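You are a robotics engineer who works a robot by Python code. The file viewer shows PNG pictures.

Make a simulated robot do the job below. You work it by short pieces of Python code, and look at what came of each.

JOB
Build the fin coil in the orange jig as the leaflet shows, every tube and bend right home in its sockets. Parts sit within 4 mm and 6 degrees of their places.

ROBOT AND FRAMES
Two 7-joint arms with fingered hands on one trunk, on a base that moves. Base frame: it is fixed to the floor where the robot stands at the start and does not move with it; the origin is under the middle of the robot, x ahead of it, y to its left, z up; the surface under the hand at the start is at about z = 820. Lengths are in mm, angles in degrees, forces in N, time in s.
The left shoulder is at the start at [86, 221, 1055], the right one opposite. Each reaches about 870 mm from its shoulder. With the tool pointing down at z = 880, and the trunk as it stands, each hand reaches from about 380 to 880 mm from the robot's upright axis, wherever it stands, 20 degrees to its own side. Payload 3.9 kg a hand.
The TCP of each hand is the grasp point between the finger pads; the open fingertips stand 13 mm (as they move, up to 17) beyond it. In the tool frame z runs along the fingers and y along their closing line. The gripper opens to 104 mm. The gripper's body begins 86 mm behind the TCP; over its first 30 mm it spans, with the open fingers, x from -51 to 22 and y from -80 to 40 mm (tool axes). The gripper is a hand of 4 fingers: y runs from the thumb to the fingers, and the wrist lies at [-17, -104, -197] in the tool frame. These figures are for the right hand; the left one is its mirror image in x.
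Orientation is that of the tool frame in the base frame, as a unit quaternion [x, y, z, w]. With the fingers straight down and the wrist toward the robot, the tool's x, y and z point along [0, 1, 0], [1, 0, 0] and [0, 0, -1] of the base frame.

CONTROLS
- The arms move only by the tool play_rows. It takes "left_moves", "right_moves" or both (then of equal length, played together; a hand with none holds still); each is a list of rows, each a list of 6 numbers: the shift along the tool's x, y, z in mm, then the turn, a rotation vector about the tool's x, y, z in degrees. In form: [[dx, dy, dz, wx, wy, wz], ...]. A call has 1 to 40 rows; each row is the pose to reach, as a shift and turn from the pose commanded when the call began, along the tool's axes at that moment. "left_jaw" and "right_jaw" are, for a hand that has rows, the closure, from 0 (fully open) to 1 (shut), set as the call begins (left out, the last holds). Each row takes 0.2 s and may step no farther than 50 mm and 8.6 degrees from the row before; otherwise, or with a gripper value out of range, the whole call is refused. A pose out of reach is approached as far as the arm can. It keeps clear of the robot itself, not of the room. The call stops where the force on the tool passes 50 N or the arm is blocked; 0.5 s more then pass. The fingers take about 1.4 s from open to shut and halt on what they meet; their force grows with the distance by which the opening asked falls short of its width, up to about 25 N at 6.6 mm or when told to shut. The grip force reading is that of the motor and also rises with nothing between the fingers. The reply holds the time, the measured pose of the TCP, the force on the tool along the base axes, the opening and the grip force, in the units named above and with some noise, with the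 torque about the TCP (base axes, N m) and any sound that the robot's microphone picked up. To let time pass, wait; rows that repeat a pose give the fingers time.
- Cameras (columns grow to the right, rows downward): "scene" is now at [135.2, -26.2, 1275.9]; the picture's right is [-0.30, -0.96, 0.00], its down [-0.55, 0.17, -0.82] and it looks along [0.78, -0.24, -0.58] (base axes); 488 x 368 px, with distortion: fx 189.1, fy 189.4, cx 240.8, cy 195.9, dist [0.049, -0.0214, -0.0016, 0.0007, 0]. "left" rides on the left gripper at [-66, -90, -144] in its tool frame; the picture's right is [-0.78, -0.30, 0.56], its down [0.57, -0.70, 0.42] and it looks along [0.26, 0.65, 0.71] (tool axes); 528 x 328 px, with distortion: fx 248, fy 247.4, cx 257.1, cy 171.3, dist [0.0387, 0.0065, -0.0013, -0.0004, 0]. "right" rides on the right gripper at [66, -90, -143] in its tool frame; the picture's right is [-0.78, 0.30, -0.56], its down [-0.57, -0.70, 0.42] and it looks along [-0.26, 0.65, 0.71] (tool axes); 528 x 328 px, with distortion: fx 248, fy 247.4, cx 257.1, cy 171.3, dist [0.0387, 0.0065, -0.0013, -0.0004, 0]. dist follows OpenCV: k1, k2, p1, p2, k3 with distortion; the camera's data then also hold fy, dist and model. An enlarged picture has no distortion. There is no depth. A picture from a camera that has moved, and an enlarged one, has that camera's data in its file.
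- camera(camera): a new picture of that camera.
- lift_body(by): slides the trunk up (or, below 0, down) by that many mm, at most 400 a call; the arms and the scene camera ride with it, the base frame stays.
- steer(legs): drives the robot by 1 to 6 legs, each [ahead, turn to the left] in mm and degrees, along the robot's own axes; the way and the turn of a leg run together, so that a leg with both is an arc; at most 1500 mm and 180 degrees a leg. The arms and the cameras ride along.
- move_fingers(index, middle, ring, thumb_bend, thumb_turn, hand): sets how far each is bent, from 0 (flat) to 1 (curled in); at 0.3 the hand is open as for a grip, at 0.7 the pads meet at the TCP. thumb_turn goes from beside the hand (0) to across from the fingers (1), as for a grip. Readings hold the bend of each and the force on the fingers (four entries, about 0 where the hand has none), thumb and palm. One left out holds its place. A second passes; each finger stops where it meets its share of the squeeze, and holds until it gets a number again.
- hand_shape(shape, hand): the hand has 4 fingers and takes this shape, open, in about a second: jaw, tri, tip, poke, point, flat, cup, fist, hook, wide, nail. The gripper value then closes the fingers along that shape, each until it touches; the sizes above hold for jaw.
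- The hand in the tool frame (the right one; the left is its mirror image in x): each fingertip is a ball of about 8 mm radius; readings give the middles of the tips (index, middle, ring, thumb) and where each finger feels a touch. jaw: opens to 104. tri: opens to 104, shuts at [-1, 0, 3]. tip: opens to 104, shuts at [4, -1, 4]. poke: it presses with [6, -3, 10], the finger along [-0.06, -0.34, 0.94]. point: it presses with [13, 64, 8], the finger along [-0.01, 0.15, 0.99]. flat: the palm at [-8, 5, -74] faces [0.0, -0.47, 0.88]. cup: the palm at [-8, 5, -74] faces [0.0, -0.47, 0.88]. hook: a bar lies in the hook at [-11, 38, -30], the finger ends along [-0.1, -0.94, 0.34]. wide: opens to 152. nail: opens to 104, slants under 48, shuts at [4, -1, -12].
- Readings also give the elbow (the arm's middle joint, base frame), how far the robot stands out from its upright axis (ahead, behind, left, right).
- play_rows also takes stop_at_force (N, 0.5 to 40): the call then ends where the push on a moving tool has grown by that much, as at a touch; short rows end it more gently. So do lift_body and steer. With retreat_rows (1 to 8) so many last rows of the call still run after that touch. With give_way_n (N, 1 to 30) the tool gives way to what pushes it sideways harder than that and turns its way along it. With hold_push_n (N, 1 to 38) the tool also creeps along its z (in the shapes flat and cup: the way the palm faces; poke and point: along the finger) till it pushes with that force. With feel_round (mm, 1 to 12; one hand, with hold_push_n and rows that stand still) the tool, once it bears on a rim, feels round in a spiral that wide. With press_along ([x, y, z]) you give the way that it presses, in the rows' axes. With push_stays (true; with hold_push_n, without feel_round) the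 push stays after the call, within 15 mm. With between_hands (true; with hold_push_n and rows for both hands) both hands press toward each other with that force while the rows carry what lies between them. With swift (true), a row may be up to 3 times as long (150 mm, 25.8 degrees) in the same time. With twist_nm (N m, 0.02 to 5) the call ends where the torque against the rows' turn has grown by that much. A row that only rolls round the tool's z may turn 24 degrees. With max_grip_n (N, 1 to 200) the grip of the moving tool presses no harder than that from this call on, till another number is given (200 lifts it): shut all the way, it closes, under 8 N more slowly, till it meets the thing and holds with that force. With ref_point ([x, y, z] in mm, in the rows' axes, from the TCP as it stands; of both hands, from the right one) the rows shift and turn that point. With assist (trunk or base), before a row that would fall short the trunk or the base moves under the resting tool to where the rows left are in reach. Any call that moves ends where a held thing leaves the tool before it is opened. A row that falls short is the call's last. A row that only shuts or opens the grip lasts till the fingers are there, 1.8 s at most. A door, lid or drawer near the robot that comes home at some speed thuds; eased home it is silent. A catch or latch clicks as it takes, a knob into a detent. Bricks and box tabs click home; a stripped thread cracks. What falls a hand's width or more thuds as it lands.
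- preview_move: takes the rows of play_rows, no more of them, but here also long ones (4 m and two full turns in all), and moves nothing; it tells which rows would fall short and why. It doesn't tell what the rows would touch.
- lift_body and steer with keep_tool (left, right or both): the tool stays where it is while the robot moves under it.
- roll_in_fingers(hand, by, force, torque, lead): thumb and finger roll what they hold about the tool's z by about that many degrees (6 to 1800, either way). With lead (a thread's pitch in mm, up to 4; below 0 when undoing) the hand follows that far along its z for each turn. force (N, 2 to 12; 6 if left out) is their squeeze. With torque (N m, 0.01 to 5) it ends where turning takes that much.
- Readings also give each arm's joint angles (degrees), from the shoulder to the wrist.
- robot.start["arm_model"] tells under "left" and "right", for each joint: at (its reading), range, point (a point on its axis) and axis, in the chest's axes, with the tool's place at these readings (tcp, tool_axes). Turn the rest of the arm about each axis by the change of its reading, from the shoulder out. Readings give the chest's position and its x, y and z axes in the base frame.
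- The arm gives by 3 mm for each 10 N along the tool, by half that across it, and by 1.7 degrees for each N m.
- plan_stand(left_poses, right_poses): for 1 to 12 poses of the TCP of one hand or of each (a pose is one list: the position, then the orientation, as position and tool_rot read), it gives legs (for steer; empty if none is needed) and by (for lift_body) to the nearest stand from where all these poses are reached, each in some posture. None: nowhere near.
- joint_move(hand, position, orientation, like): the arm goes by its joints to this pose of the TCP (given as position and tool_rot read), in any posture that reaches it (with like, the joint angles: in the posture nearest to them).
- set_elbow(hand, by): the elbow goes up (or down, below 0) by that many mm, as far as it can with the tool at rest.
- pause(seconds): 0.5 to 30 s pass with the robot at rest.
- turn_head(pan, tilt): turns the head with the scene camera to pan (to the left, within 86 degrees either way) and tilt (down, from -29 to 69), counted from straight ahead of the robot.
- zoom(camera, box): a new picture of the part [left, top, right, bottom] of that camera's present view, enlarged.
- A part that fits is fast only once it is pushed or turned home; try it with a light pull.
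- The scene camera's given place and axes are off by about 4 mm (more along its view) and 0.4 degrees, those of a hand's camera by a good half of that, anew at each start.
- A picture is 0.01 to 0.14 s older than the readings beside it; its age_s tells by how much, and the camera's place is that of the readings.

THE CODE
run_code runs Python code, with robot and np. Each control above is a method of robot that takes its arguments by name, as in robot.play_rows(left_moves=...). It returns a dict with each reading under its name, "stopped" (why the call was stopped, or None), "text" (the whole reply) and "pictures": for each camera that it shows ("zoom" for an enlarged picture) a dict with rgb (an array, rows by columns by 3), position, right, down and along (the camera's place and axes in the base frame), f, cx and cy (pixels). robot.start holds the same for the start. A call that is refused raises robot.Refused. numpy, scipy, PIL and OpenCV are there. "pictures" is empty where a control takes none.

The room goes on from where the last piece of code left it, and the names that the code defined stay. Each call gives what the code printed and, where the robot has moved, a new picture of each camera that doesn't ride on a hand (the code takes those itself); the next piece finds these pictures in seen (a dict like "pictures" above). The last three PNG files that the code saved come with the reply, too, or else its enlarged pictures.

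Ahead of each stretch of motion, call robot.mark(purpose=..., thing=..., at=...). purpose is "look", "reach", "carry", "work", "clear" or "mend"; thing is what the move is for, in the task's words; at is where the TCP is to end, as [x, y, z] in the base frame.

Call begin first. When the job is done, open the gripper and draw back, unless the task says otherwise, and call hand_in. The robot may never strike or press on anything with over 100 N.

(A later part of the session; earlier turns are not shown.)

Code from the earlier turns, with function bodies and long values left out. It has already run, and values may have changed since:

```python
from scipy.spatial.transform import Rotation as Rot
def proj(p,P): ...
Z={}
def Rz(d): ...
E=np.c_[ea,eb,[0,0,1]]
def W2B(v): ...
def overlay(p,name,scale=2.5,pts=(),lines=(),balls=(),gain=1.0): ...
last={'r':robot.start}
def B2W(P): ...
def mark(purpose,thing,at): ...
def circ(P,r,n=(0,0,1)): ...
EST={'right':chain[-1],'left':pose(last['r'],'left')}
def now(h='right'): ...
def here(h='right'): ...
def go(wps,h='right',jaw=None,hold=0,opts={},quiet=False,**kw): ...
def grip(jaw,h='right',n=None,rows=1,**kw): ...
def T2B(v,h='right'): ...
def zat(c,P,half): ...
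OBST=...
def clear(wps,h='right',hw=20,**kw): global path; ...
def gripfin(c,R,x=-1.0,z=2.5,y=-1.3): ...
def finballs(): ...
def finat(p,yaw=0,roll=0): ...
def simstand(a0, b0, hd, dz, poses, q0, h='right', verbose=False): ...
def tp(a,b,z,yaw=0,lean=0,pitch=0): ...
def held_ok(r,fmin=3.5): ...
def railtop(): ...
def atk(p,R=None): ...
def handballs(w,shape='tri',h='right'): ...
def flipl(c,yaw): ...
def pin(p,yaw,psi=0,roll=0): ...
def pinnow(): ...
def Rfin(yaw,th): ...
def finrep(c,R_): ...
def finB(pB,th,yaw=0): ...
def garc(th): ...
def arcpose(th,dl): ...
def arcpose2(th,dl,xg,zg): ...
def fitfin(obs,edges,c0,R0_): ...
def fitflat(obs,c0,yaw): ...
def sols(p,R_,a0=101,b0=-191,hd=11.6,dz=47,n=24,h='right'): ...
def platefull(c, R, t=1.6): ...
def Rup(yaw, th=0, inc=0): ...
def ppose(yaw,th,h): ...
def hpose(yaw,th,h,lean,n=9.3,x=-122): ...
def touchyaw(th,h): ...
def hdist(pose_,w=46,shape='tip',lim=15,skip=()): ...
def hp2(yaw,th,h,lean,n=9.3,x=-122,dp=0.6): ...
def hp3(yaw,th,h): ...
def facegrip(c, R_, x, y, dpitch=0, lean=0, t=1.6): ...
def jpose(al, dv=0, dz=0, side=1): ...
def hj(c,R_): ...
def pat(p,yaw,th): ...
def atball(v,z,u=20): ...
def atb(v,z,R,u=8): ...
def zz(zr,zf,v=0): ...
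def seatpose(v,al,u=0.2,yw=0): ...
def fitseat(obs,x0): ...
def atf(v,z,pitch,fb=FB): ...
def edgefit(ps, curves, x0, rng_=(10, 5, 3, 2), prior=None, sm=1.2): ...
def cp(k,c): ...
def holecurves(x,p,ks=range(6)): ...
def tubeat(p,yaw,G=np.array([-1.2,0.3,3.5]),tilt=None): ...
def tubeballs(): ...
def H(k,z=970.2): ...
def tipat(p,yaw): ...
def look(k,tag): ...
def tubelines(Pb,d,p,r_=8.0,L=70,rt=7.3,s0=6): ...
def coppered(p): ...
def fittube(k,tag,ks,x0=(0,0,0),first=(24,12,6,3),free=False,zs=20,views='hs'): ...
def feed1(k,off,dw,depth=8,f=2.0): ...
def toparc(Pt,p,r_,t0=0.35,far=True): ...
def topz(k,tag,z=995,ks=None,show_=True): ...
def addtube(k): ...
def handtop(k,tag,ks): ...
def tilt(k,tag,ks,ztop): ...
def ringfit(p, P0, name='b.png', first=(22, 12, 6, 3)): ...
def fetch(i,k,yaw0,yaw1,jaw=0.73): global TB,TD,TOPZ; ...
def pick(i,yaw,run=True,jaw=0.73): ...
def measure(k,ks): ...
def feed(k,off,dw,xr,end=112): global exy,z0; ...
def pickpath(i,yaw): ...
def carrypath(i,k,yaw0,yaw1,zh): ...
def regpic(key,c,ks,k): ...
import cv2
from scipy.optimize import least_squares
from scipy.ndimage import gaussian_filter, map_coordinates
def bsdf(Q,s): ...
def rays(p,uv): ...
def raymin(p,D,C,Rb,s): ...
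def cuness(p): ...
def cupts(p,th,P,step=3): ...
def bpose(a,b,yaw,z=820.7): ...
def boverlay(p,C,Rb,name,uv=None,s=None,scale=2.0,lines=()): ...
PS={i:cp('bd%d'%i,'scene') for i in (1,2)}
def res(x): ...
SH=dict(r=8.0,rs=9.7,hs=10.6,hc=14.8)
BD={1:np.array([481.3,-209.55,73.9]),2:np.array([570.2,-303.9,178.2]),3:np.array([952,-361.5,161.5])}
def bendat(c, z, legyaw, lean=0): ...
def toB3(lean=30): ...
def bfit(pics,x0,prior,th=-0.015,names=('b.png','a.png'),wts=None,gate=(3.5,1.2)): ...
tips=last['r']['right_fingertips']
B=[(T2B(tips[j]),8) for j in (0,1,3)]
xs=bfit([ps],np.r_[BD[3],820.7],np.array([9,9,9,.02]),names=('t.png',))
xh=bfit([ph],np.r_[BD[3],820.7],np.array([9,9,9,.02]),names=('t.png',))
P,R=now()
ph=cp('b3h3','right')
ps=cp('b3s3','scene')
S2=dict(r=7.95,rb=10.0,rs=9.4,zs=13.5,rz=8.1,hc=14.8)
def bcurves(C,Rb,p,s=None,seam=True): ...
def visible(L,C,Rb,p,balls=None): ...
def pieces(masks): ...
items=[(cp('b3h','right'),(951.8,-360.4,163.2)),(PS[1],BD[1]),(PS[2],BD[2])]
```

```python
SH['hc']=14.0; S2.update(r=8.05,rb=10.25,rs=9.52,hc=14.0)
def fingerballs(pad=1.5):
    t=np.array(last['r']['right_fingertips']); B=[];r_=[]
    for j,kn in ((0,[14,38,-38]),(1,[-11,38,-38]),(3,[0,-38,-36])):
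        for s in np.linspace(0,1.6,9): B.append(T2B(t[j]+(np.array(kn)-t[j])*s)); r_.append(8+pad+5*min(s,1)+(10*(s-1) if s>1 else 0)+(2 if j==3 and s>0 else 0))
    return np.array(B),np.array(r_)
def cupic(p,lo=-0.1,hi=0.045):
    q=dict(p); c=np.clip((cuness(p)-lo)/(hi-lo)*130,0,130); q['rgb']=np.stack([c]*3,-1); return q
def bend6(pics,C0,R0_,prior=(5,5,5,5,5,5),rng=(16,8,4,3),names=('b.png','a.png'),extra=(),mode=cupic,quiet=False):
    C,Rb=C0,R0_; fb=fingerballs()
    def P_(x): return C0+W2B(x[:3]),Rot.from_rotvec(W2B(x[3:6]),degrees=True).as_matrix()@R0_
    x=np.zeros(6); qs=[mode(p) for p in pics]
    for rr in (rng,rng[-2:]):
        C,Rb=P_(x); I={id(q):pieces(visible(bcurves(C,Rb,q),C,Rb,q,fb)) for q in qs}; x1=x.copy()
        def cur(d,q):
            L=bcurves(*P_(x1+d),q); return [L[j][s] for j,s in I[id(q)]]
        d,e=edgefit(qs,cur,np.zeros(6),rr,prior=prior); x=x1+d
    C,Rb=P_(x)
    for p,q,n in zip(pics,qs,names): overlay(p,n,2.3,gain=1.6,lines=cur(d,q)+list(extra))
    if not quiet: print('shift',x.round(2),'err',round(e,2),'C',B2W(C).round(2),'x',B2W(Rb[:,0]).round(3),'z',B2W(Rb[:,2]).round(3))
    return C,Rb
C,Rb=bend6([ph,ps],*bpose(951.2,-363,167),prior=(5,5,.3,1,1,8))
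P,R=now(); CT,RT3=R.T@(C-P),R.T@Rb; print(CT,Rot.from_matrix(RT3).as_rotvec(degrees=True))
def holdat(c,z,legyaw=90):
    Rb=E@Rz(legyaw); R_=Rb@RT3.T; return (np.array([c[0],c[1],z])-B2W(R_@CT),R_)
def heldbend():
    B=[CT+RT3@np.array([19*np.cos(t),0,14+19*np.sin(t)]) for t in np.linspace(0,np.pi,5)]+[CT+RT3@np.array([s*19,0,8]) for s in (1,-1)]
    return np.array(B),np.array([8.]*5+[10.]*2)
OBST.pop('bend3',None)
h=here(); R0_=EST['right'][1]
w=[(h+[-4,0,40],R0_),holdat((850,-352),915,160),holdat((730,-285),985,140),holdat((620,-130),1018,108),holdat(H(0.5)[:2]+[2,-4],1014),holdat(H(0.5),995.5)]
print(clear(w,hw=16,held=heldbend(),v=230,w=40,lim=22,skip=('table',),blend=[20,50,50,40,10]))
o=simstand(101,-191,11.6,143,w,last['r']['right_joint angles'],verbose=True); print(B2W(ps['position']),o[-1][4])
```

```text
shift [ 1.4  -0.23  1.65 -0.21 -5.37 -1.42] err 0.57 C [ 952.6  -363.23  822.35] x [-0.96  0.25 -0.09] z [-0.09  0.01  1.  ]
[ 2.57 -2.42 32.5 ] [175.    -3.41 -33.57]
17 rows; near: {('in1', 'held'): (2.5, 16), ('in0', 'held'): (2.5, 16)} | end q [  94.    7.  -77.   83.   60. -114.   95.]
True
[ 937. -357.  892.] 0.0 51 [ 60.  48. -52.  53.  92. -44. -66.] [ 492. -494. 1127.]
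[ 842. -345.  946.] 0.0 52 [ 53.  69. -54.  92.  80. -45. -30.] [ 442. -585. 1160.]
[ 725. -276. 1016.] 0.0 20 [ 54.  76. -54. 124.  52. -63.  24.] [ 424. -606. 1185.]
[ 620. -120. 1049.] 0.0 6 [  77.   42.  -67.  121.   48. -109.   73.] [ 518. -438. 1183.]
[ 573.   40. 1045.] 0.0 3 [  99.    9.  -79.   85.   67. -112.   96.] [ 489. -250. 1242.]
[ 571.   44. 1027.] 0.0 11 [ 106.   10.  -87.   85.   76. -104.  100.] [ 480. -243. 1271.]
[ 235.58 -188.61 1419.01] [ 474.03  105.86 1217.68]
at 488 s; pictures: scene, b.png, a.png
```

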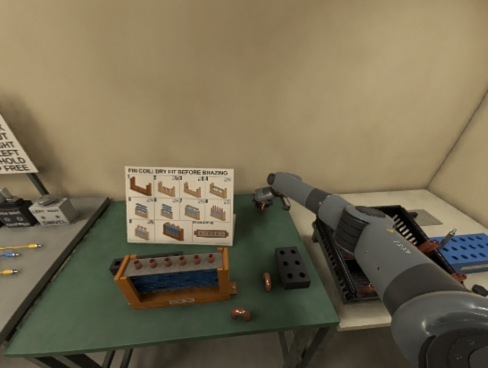

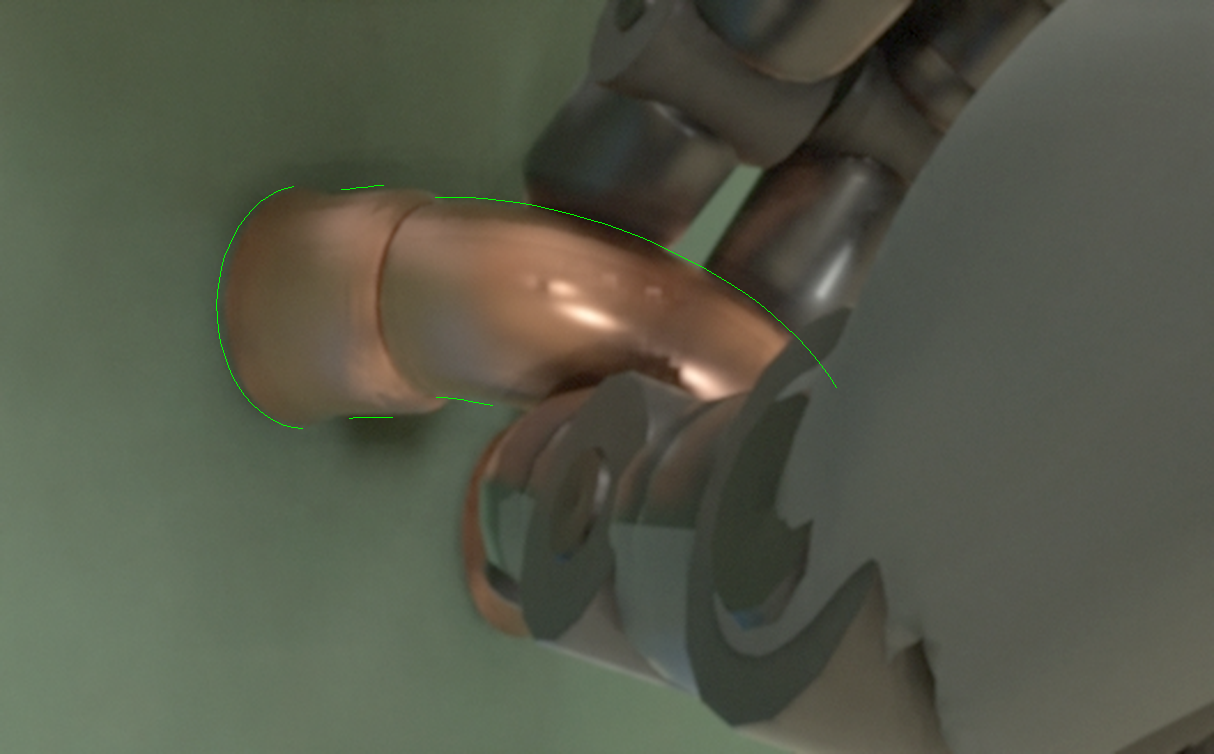

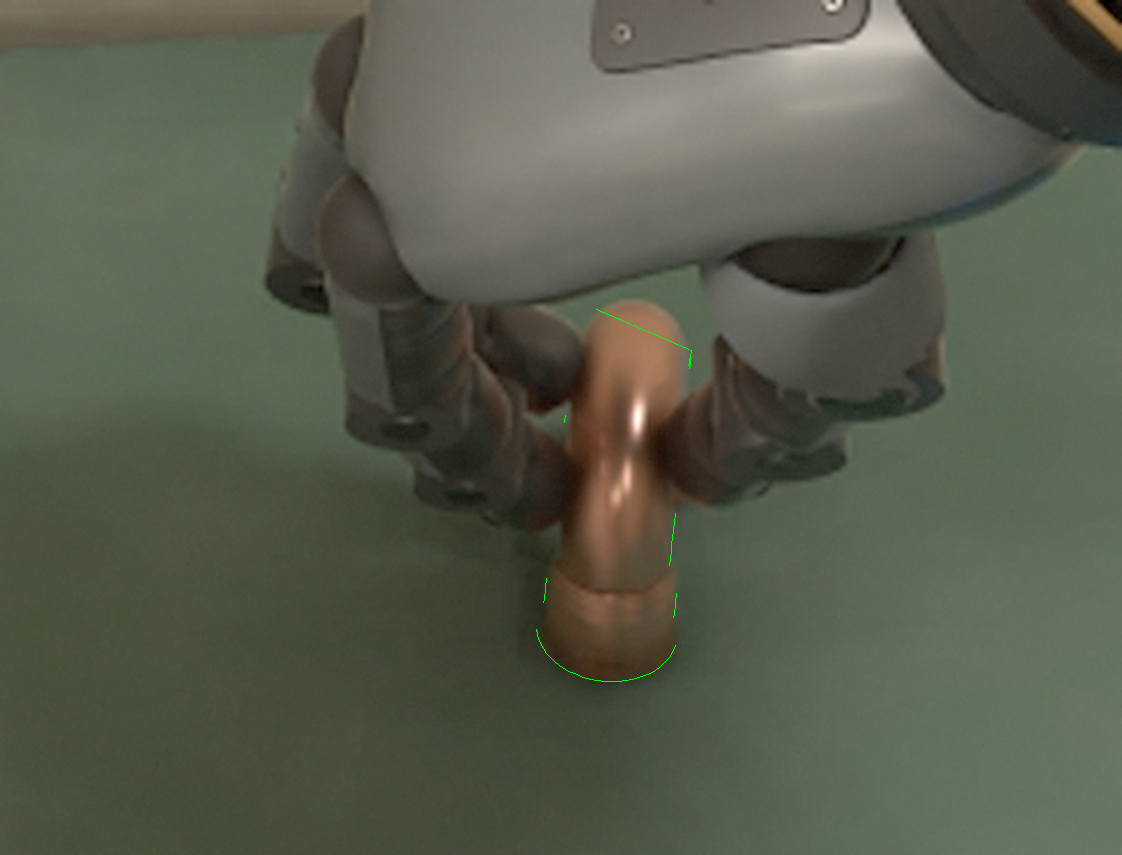

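```python
def bsdf(Q,s=None):
    x,y,z=Q[...,0],Q[...,1],Q[...,2]; ax=np.abs(x)
    dr=np.hypot(ax-19,y)-np.interp(z,[0,0.6,3.4,11,14,14.01],[10.15,10.15,9.42,9.42,8.1,7.9]); dz=np.maximum(-z,z-14)
    sock=np.minimum(np.maximum(dr,dz),0)+np.hypot(np.maximum(dr,0),np.maximum(dz,0))
    tor=np.maximum(np.hypot(np.hypot(x,np.maximum(z-14.0,0))-19,y)-7.97,12-z)
    return np.minimum(sock,tor)
def raymin(p,D,C,Rb,s=None):
    t0=((C+Rb[:,2]*20-p['position'])[None]*D).sum(1); t=t0[:,None]+np.linspace(-36,36,73)[None]; o=(p['position']-C)@Rb; Dl=D@Rb
    v=bsdf(o+Dl[:,None]*t[...,None]); tb=t[np.arange(len(t)),v.argmin(1)]
    for w_ in (1.0,0.12):
        t=tb[:,None]+np.linspace(-w_,w_,17)[None]; v=bsdf(o+Dl[:,None]*t[...,None]); tb=t[np.arange(len(t)),v.argmin(1)]
    return v.min(1)
def allpts(p,th,step=3):
    c=cuness(p); m=(c>th).astype(np.uint8); m=cv2.morphologyEx(m,cv2.MORPH_OPEN,np.ones((2,2),np.uint8))
    cs,_=cv2.findContours(m,cv2.RETR_LIST,cv2.CHAIN_APPROX_NONE); u=np.vstack([k[::step,0,:] for k in cs if cv2.contourArea(k)>40]).astype(float)
    gy,gx=np.gradient(c); n=np.c_[map_coordinates(gx,[u[:,1],u[:,0]],order=1),map_coordinates(gy,[u[:,1],u[:,0]],order=1)]; g=np.linalg.norm(n,axis=1)+1e-9; n/=g[:,None]
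    u=u-n*np.clip((map_coordinates(c,[u[:,1],u[:,0]],order=1)-th)/g,-2,2)[:,None]
    out=u-4*n; return u,n,map_coordinates(c,[out[:,1],out[:,0]],order=1,mode='nearest')
def bend6(pics,C0,R0_,prior=(5,5,5,5,5,5),gate=(2.5,1.0,0.6),ths=None,outmax=-0.035,names=('b.png','a.png'),extra=(),wts=None,keepf=None):
    def P_(x): return C0+W2B(x[:3]),Rot.from_rotvec(W2B(x[3:6]),degrees=True).as_matrix()@R0_
    x=np.zeros(6); ths=ths or [-0.01]*len(pics); wts=wts or [1]*len(pics); A=[]
    for j,(p,th) in enumerate(zip(pics,ths)):
        u,n,o=allpts(p,th); k=o<(outmax[j] if np.ndim(outmax) else outmax)
        if keepf: k&=keepf(j,u)
        A.append((u[k],n[k]))
    for g_ in gate:
        Us=[]
        for p,(u,n) in zip(pics,A):
            v=raymin(p,rays(p,u),*P_(x)); v2=raymin(p,rays(p,u+n),*P_(x)); px=np.linalg.norm(C0-p['position'])/p['f']
            Us.append(u[(np.abs(v)<g_)&(v2-v<-0.5*px)])
        Ds=[rays(p,u) for p,u in zip(pics,Us)]
        f=lambda x:np.concatenate([w*raymin(p,D,*P_(x)) for p,D,w in zip(pics,Ds,wts)]+[x/np.array(prior)])
        s_=least_squares(lambda y:f(y-10),x+10,loss='soft_l1',f_scale=0.2,diff_step=0.004); x=s_.x-10
    C,Rb=P_(x)
    for p,u,n in zip(pics,Us,names): boverlay(p,C,Rb,n,u,lines=extra)
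    print('shift',x.round(2),'err',np.median(np.abs(s_.fun)).round(3),'n',[len(u) for u in Us],'C',B2W(C).round(2),'x',B2W(Rb[:,0]).round(3),'z',B2W(Rb[:,2]).round(3))
    return C,Rb
print('free view, hand only'); bend6([cp('b3h','right')],*bpose(952.4,-360.3,162.7))
print('held'); C,Rb=bend6([ph,ps],*bpose(951.6,-363.2,167))
```

```text
free view, hand only
shift [ 0.99  0.36 -0.92 -0.11  0.13  0.1 ] err 0.074 n [260] C [ 953.39 -359.94  819.78] x [-0.95  0.3   0.  ] z [0. 0. 1.]
held
shift [ 0.3  -0.37  0.11 -1.43 -0.34 -2.13] err 0.124 n [147, 89] C [ 951.9  -363.57  820.81] x [-0.96  0.26 -0.01] z [-0.01  0.03  1.  ]
at 488 s; pictures: b.png, a.png
```

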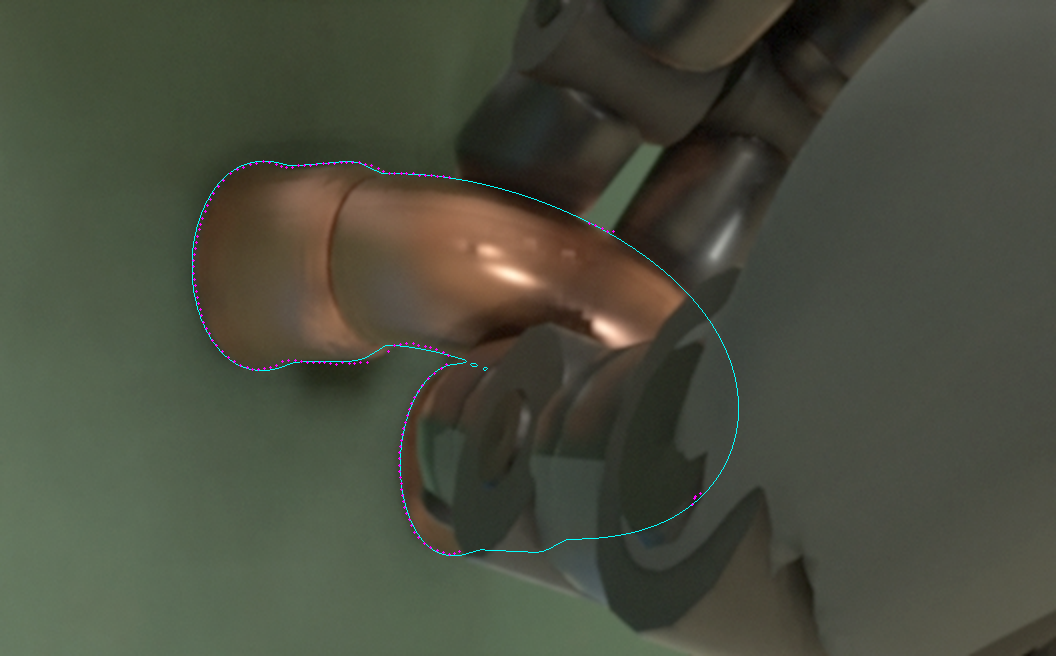

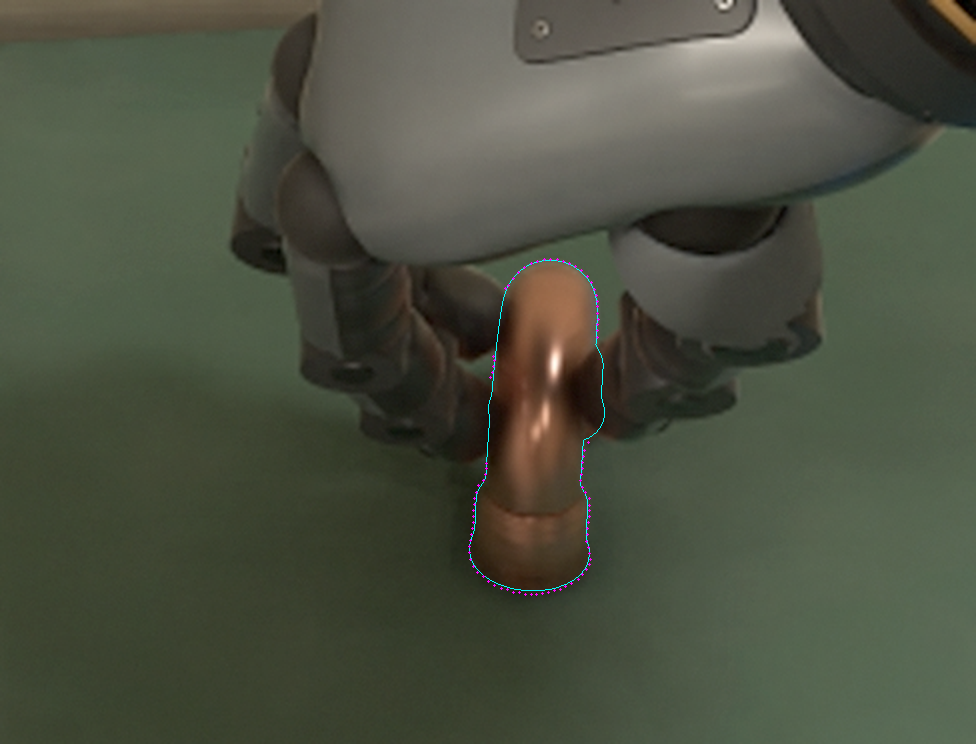

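```python
P,R=now(); CT,RT3=R.T@(C-P),R.T@Rb; print(CT)
h=here(); R0_=EST['right'][1]
w=[(h+[-4,0,40],R0_),holdat((850,-352),915,160),holdat((730,-285),985,140),holdat((620,-130),1020,108),holdat(H(0.5)[:2]+[2,-4],1016),holdat(H(0.5),997)]
if clear(w,hw=16,held=heldbend(),v=230,w=40,lim=22,skip=('table',),blend=[20,50,50,40,10]):
    mark('carry','top bend',holdat(H(0.5),979)[0])
    r=go(w,v=230,w=40,blend=[20,50,50,40,10])
    def hover(tag,k):
        Z[tag+'h']=zat('right',W2B(H(k,998)),85); Z[tag+'s']=zat('scene',W2B(H(k,998)),21)
        P,R=now(); C,Rb=P+R@CT,R@RT3; L=[circ(W2B(H(j,990.8)),6.9) for j in range(6)]
        ph,ps=cp(tag+'h','right'),cp(tag+'s','scene')
        boverlay(ph,C,Rb,'b.png',lines=L,scale=2.4); boverlay(ps,C,Rb,'a.png',lines=L,scale=2.4); return ph,ps
    ph,ps=hover('v0',0.5)
```

```text
[ 3.78 -2.95 33.61]
17 rows; near: {('in1', 'held'): (4.0, 16), ('in0', 'held'): (4.0, 16)} | end q [  98.    5.  -81.   80.   64. -114.   94.]
!! off estimate [-2.21 -3.01 -2.57] [-0.28 -0.02  0.19]
t 491.9 stop None | est [ 569.19   43.54 1026.06] meas [ 568.32   43.15 1026.3 ] rot [ -0.97 -26.5    1.95] | F [-0.15 -0.56 -0.1 ] T [ 0.01 -0.01  0.  ] | w 9.6 ff [7.3, 4.5, 0.0, 0.0, 11.8, 0.0]
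   tips [[8.0, 10.3, 4.5], [-11.0, 11.3, 2.6], [-30.0, -5.7, -63.7], [-0.7, -15.5, 2.5]] touch [[7.3, 4.6, 3.5], [-11.7, 5.3, 3.4], None, [0.7, -10.0, 2.4]] q [112.1, 6.5, -93.2, 82.6, 81.0, -102.6, 99.1] elbow [ 463.97 -223.89 1291.2 ] chest z 1190.2
   >> stops so far: 1
at 492 s; pictures: scene, b.png, a.png
```

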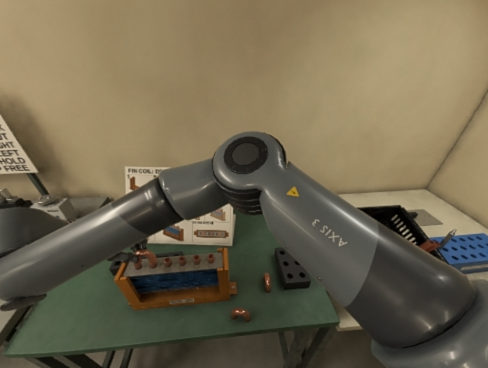

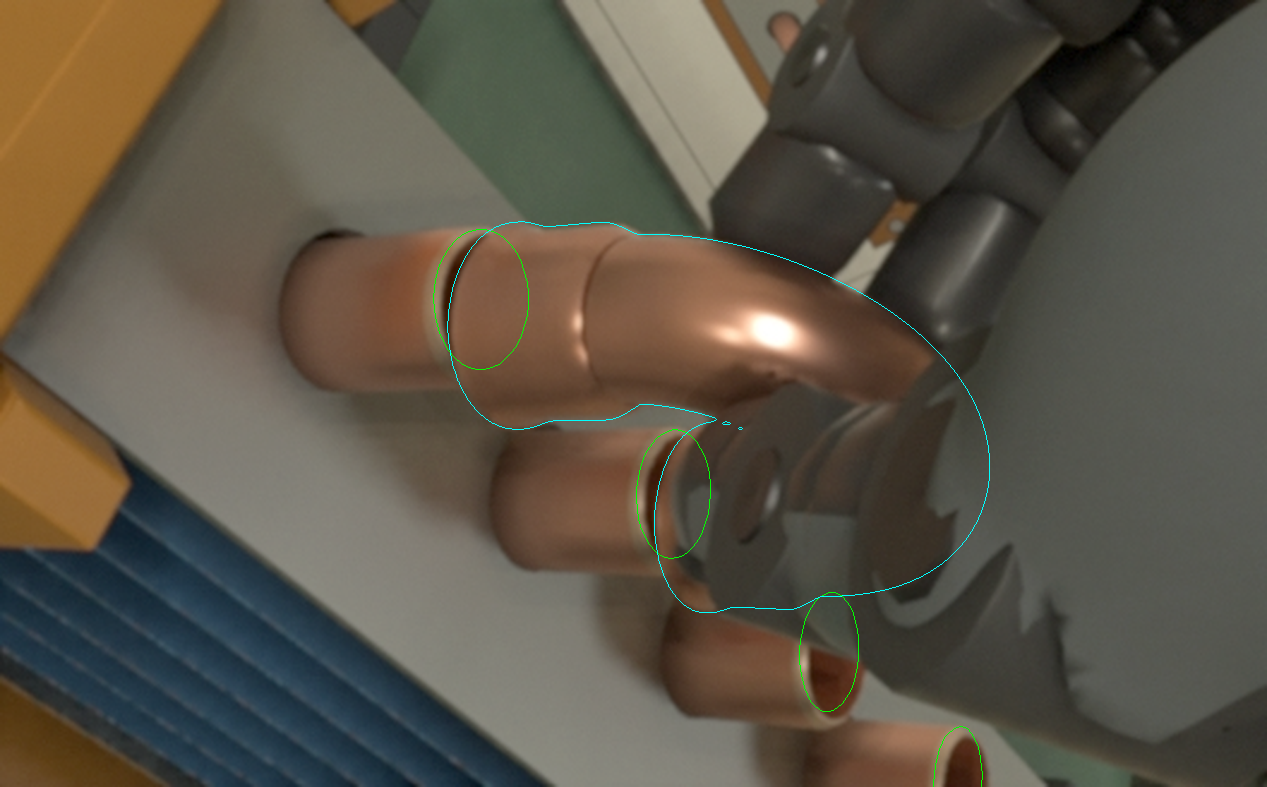

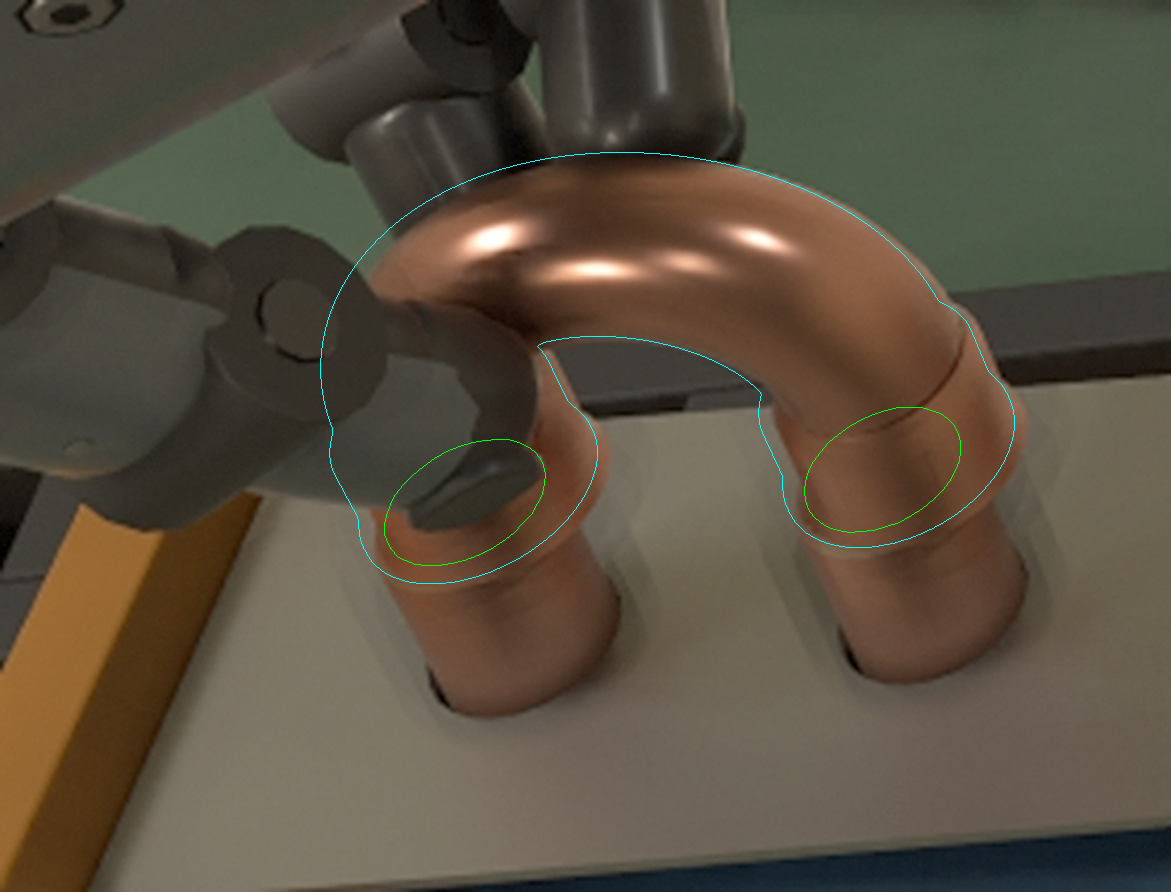

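```python
def tubecurves(p,k,d=(0,0),z1=985,r=7.97):
    c=W2B(H(k)+[d[0],d[1],0]); f=p['position']-c; f[2]=0; f/=np.linalg.norm(f); e=np.cross([0,0,1.],f)
    return [np.array([c+s*r*e+[0,0,z] for z in np.linspace(3,z1-970.2,12)]) for s in (1,-1)]+[np.array([c+(r+0.1)*(np.cos(t)*f+np.sin(t)*e) for t in np.linspace(-1.1,1.1,24)])]
def regt(p,ks,z1=983):
    q=cupic(p,-0.02,0.2)
    x,e=edgefit([q],lambda x,q:[l for k in ks for l in tubecurves(q,k,x,z1)],[0,0],(14,7,4,3),prior=(5,5)); print('reg',x.round(2),round(e,2))
    p=dict(p); p['position']=p['position']-W2B([x[0],x[1],0]); return p,x
def bcurves(C,Rb,p,s=None):
    s=s or S2; o=(p['position']-C)@Rb; L=[]
    th=np.linspace(0.05,np.pi-0.05,48); c=np.c_[19*np.cos(th),0*th,s['hc']+19*np.sin(th)]; t=np.c_[-np.sin(th),0*th,np.cos(th)]
    e=np.cross(t,c-o); e/=np.linalg.norm(e,axis=1)[:,None]; L+= [c+s['r']*e,c-s['r']*e]
    for sx in (19,-19):
        c0=np.array([sx,0,0.]); f=o-c0; f[2]=0; f/=np.linalg.norm(f); e=np.cross([0,0,1.],f)
        for sg in (1,-1): L.append(np.array([c0+sg*s['rs']*e+[0,0,z] for z in np.linspace(5.5,10,8)]))
        L.append(np.array([c0+s['rb']*(np.cos(a)*f+np.sin(a)*e) for a in np.linspace(-1.6,1.6,40)]))
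    return [C+l@Rb.T for l in L]
S2.update(r=7.96,rb=10.1,rs=9.4)
def bendE(pics,C0,R0_,hide,prior=(4,4,4,3,3,3),rng=(10,6,4,3),names=('b.png','a.png'),extra=lambda p:[]):
    def P_(x): return C0+W2B(x[:3]),Rot.from_rotvec(W2B(x[3:6]),degrees=True).as_matrix()@R0_
    I={}
    for p,hd in zip(pics,hide):
        L=bcurves(C0,R0_,p); m=visible(L,C0,R0_,p)
        for j,l in enumerate(L):
            uv=(proj(p,l)+.5)*2.4
            for poly in hd: m[j]&=np.array([cv2.pointPolygonTest(np.array(poly,np.float32),(float(u[0]),float(u[1])),False)<0 for u in uv])
        I[id(p)]=pieces(m)
    def cur(x,p):
        L=bcurves(*P_(x),p); return [L[j][s] for j,s in I[id(p)]]
    x,e=edgefit(pics,cur,np.zeros(6),rng,prior=prior); C,Rb=P_(x)
    for p,n in zip(pics,names): overlay(p,n,2.4,gain=1.5,lines=cur(x,p)+extra(p))
    print('shift',x.round(2),'err',round(e,2),'C',B2W(C).round(2),'x',B2W(Rb[:,0]).round(3),'z',B2W(Rb[:,2]).round(3)); return C,Rb
qh,xh=regt(ph,(0,1)); qs,xs=regt(ps,(0,1),z1=980)
P,R=now(); C0=P+R@CT-W2B([xh[0],xh[1],0])
HH=[[(680,425),(800,370),(890,395),(930,345),(1267,200),(1267,790),(900,700),(705,612),(668,520)],[(700,235),(850,290),(945,360),(1000,200),(720,150)]]
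HS=[[(0,150),(380,270),(470,290),(550,335),(550,490),(440,545),(330,600),(0,600)],[(340,280),(340,100),(760,100),(760,180),(560,200),(420,270)]]
C,Rb=bendE([qh,qs],C0,R@RT3,[HH,HS],extra=lambda p:[l for k in (0,1) for l in tubecurves(p,k)])
for k,s in ((0,19),(1,-19)): print(k,(B2W(C+Rb[:,0]*s)-H(k,990.8)).round(2))
```

```text
reg [-0.4  -0.71] 0.54
reg [-0.94  0.08] 0.26
shift [ 1.29 -1.08 -2.06  0.48  0.36  0.85] err 0.53 C [568.37  31.65 992.17] x [-0.02  1.    0.  ] z [ 0. -0.  1.]
0 [ 0.12 -3.13  1.45]
1 [ 0.81 -3.12  1.29]
at 492 s; pictures: b.png, a.png
```

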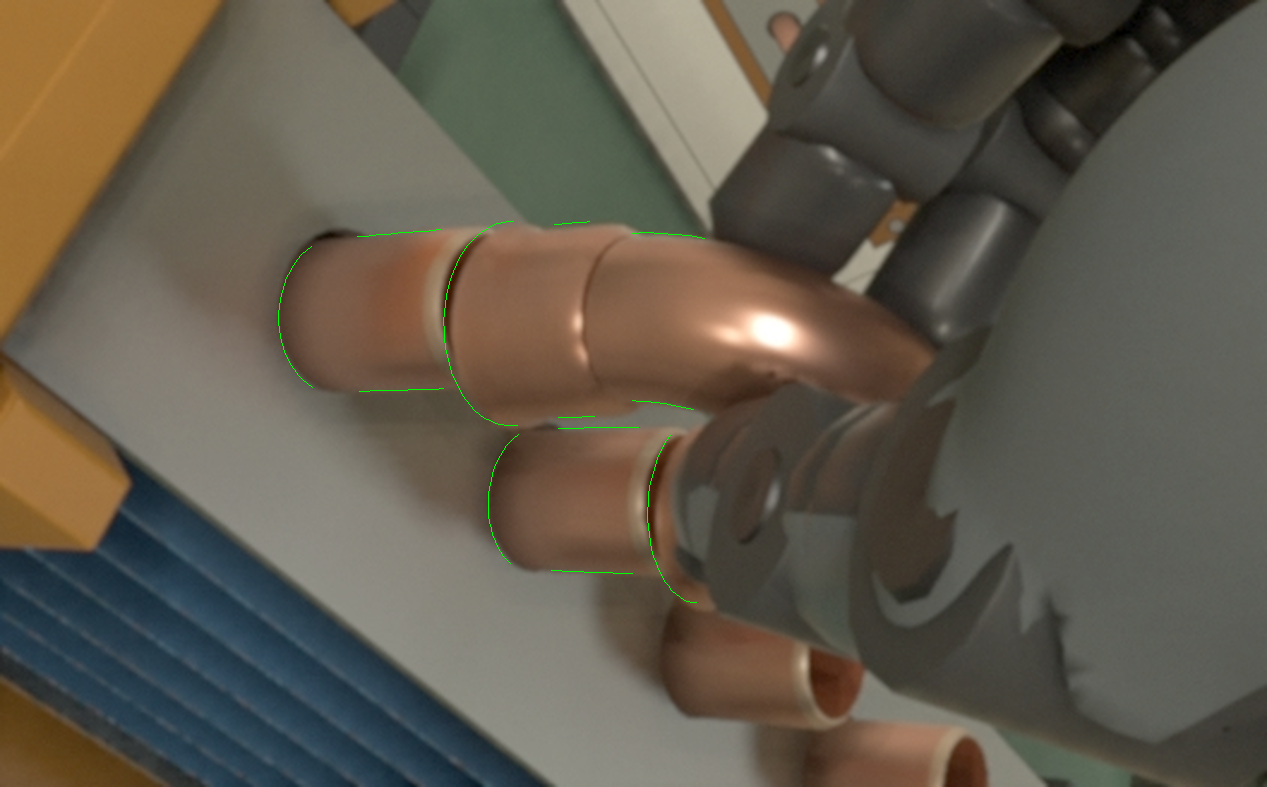

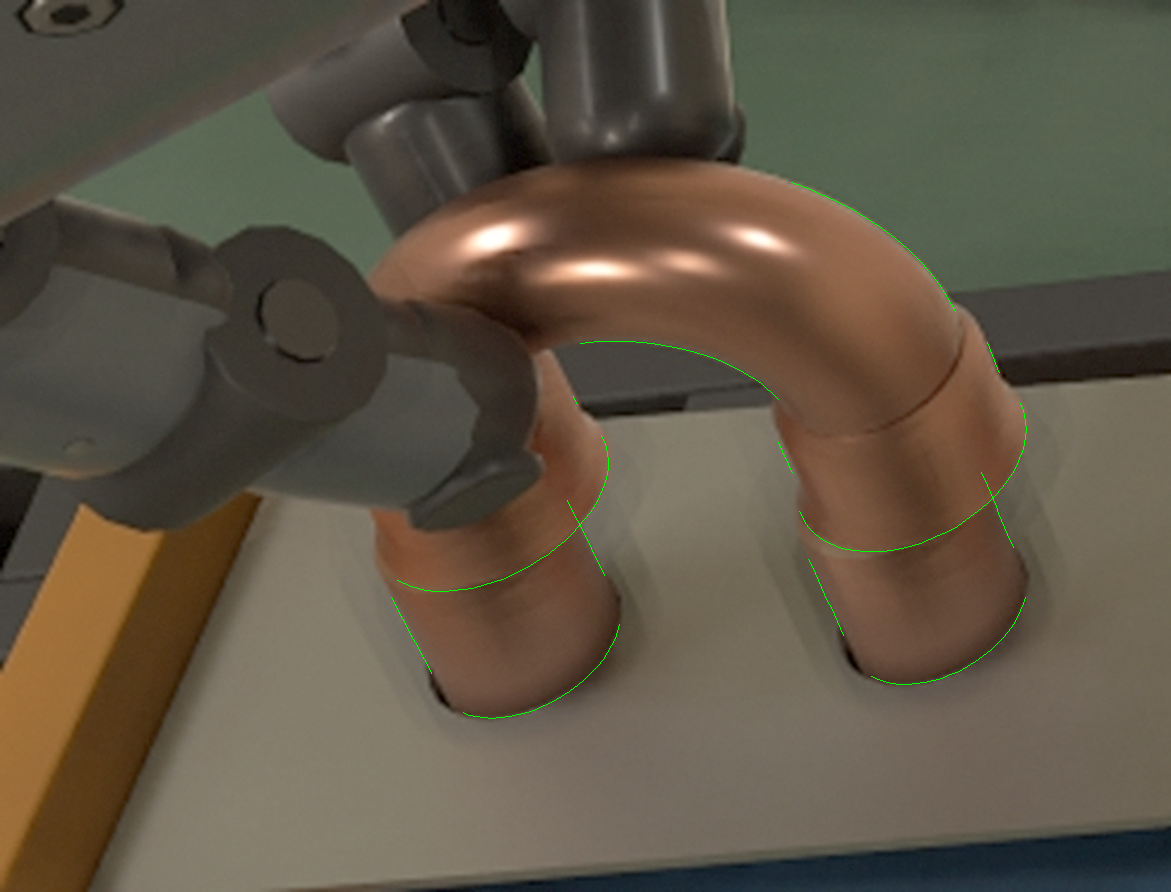

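```python
HH2=HH+[[(420,225),(490,225),(490,395),(420,395)],[(630,420),(690,420),(690,575),(630,575)]]
C,Rb=bendE([qh,qs],C,Rb,[HH2,HS],rng=(5,4,3),extra=lambda p:[l for k in (0,1) for l in tubecurves(p,k)])
for k,s in ((0,19),(1,-19)): print(k,(B2W(C+Rb[:,0]*s)-H(k,990.8)).round(2))
boverlay(qh,C,Rb,'b.png',scale=2.4)
```

```text
shift [-0.33 -0.33  0.64 -0.43  0.05 -0.7 ] err 0.37 C [568.04  31.32 992.81] x [-0.01  1.   -0.  ] z [0.01 0.   1.  ]
0 [ 0.02 -3.45  1.95]
1 [ 0.25 -3.45  2.07]
at 492 s; pictures: a.png, b.png
```

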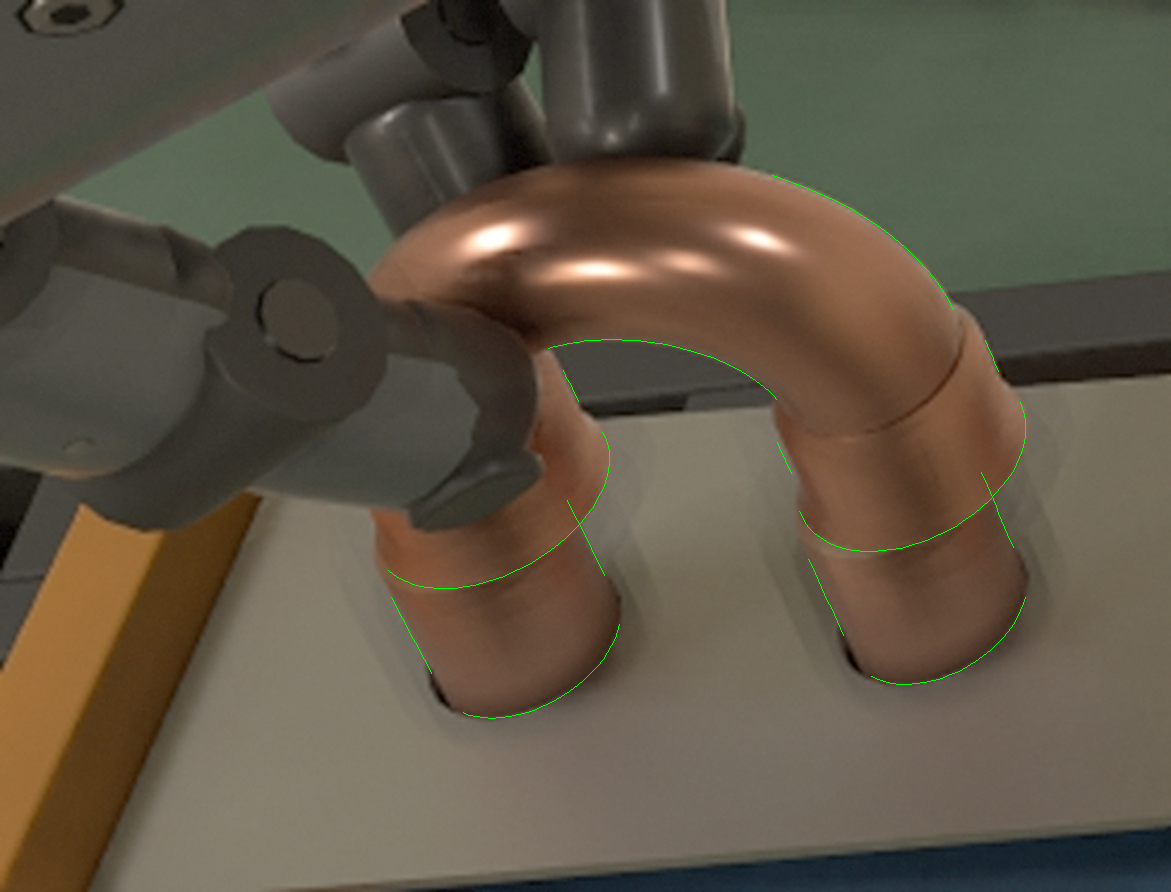

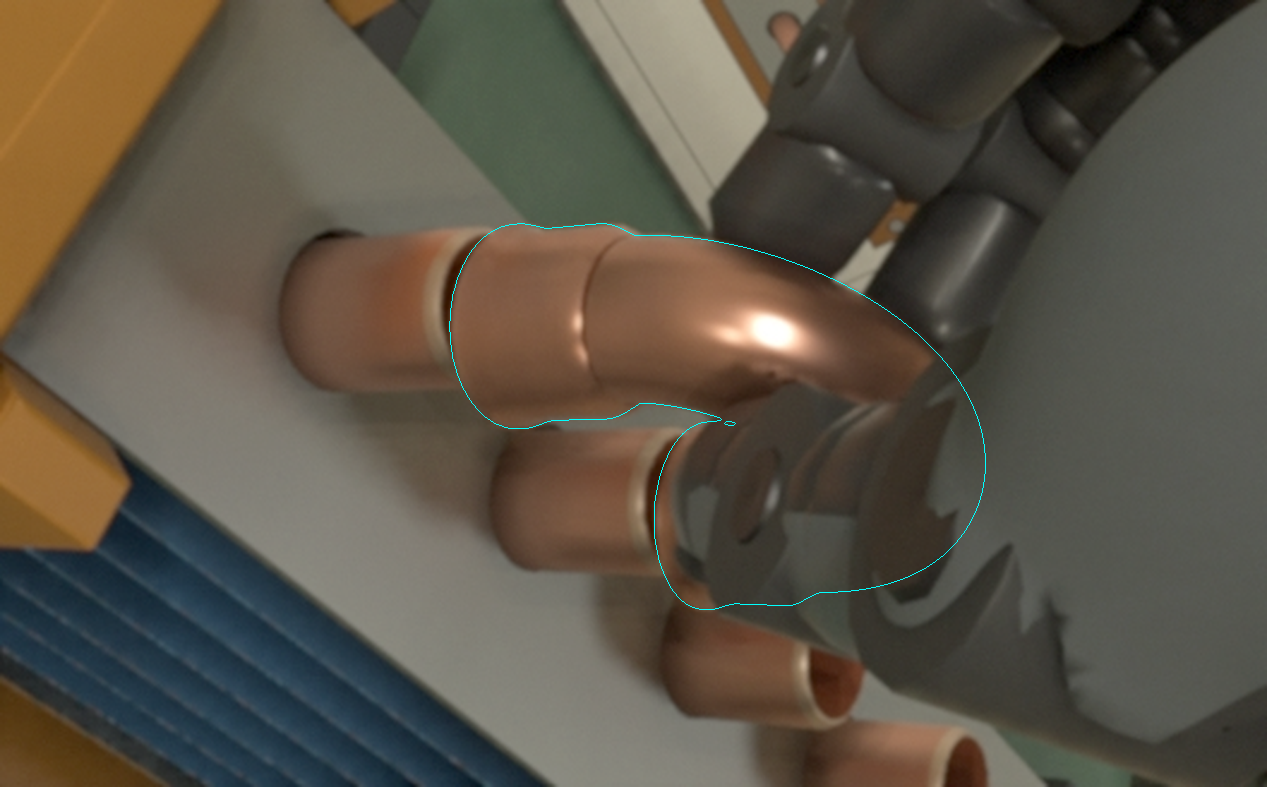

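```python
P,R=now(); CT,RT3=R.T@(C+W2B([xh[0],xh[1],0])-P),R.T@Rb
R_=EST['right'][1]; h=here(); p1=h+[-0.1,3.4,-0.3]; zt=h[2]-2.0
mark('work','top bend',p1-[0,0,14])
r=go([(p1,R_),(p1-[0,0,16.5],R_)],v=14,blend=0.4,opts=dict(stop_at_force=6)); print('depth',zt-B2W(now()[0])[2])
ph,ps=hover('v1',0.5)
```

```text
t 493.8 stop None | est [ 569.09   47.49 1011.15] meas [ 568.85   47.15 1012.5 ] rot [ -1.   -26.49   1.93] | F [1.09 0.2  3.9 ] T [ 0.   -0.04 -0.01] | w 9.6 ff [7.8, 5.1, 0.0, 0.0, 12.4, 0.1]
   tips [[8.0, 10.3, 4.5], [-11.0, 11.3, 2.6], [-30.0, -5.7, -63.7], [-1.1, -16.4, 2.8]] touch [[7.1, 5.8, 4.0], [-11.9, 5.9, 2.6], None, [-0.2, -10.1, 3.0]] q [110.7, 4.8, -94.0, 81.1, 79.9, -101.8, 99.6] elbow [ 465.17 -219.29 1282.5 ] chest z 1192.0
   >> stops so far: 1
depth 12.904353610383055
at 494 s; pictures: scene, b.png, a.png
```

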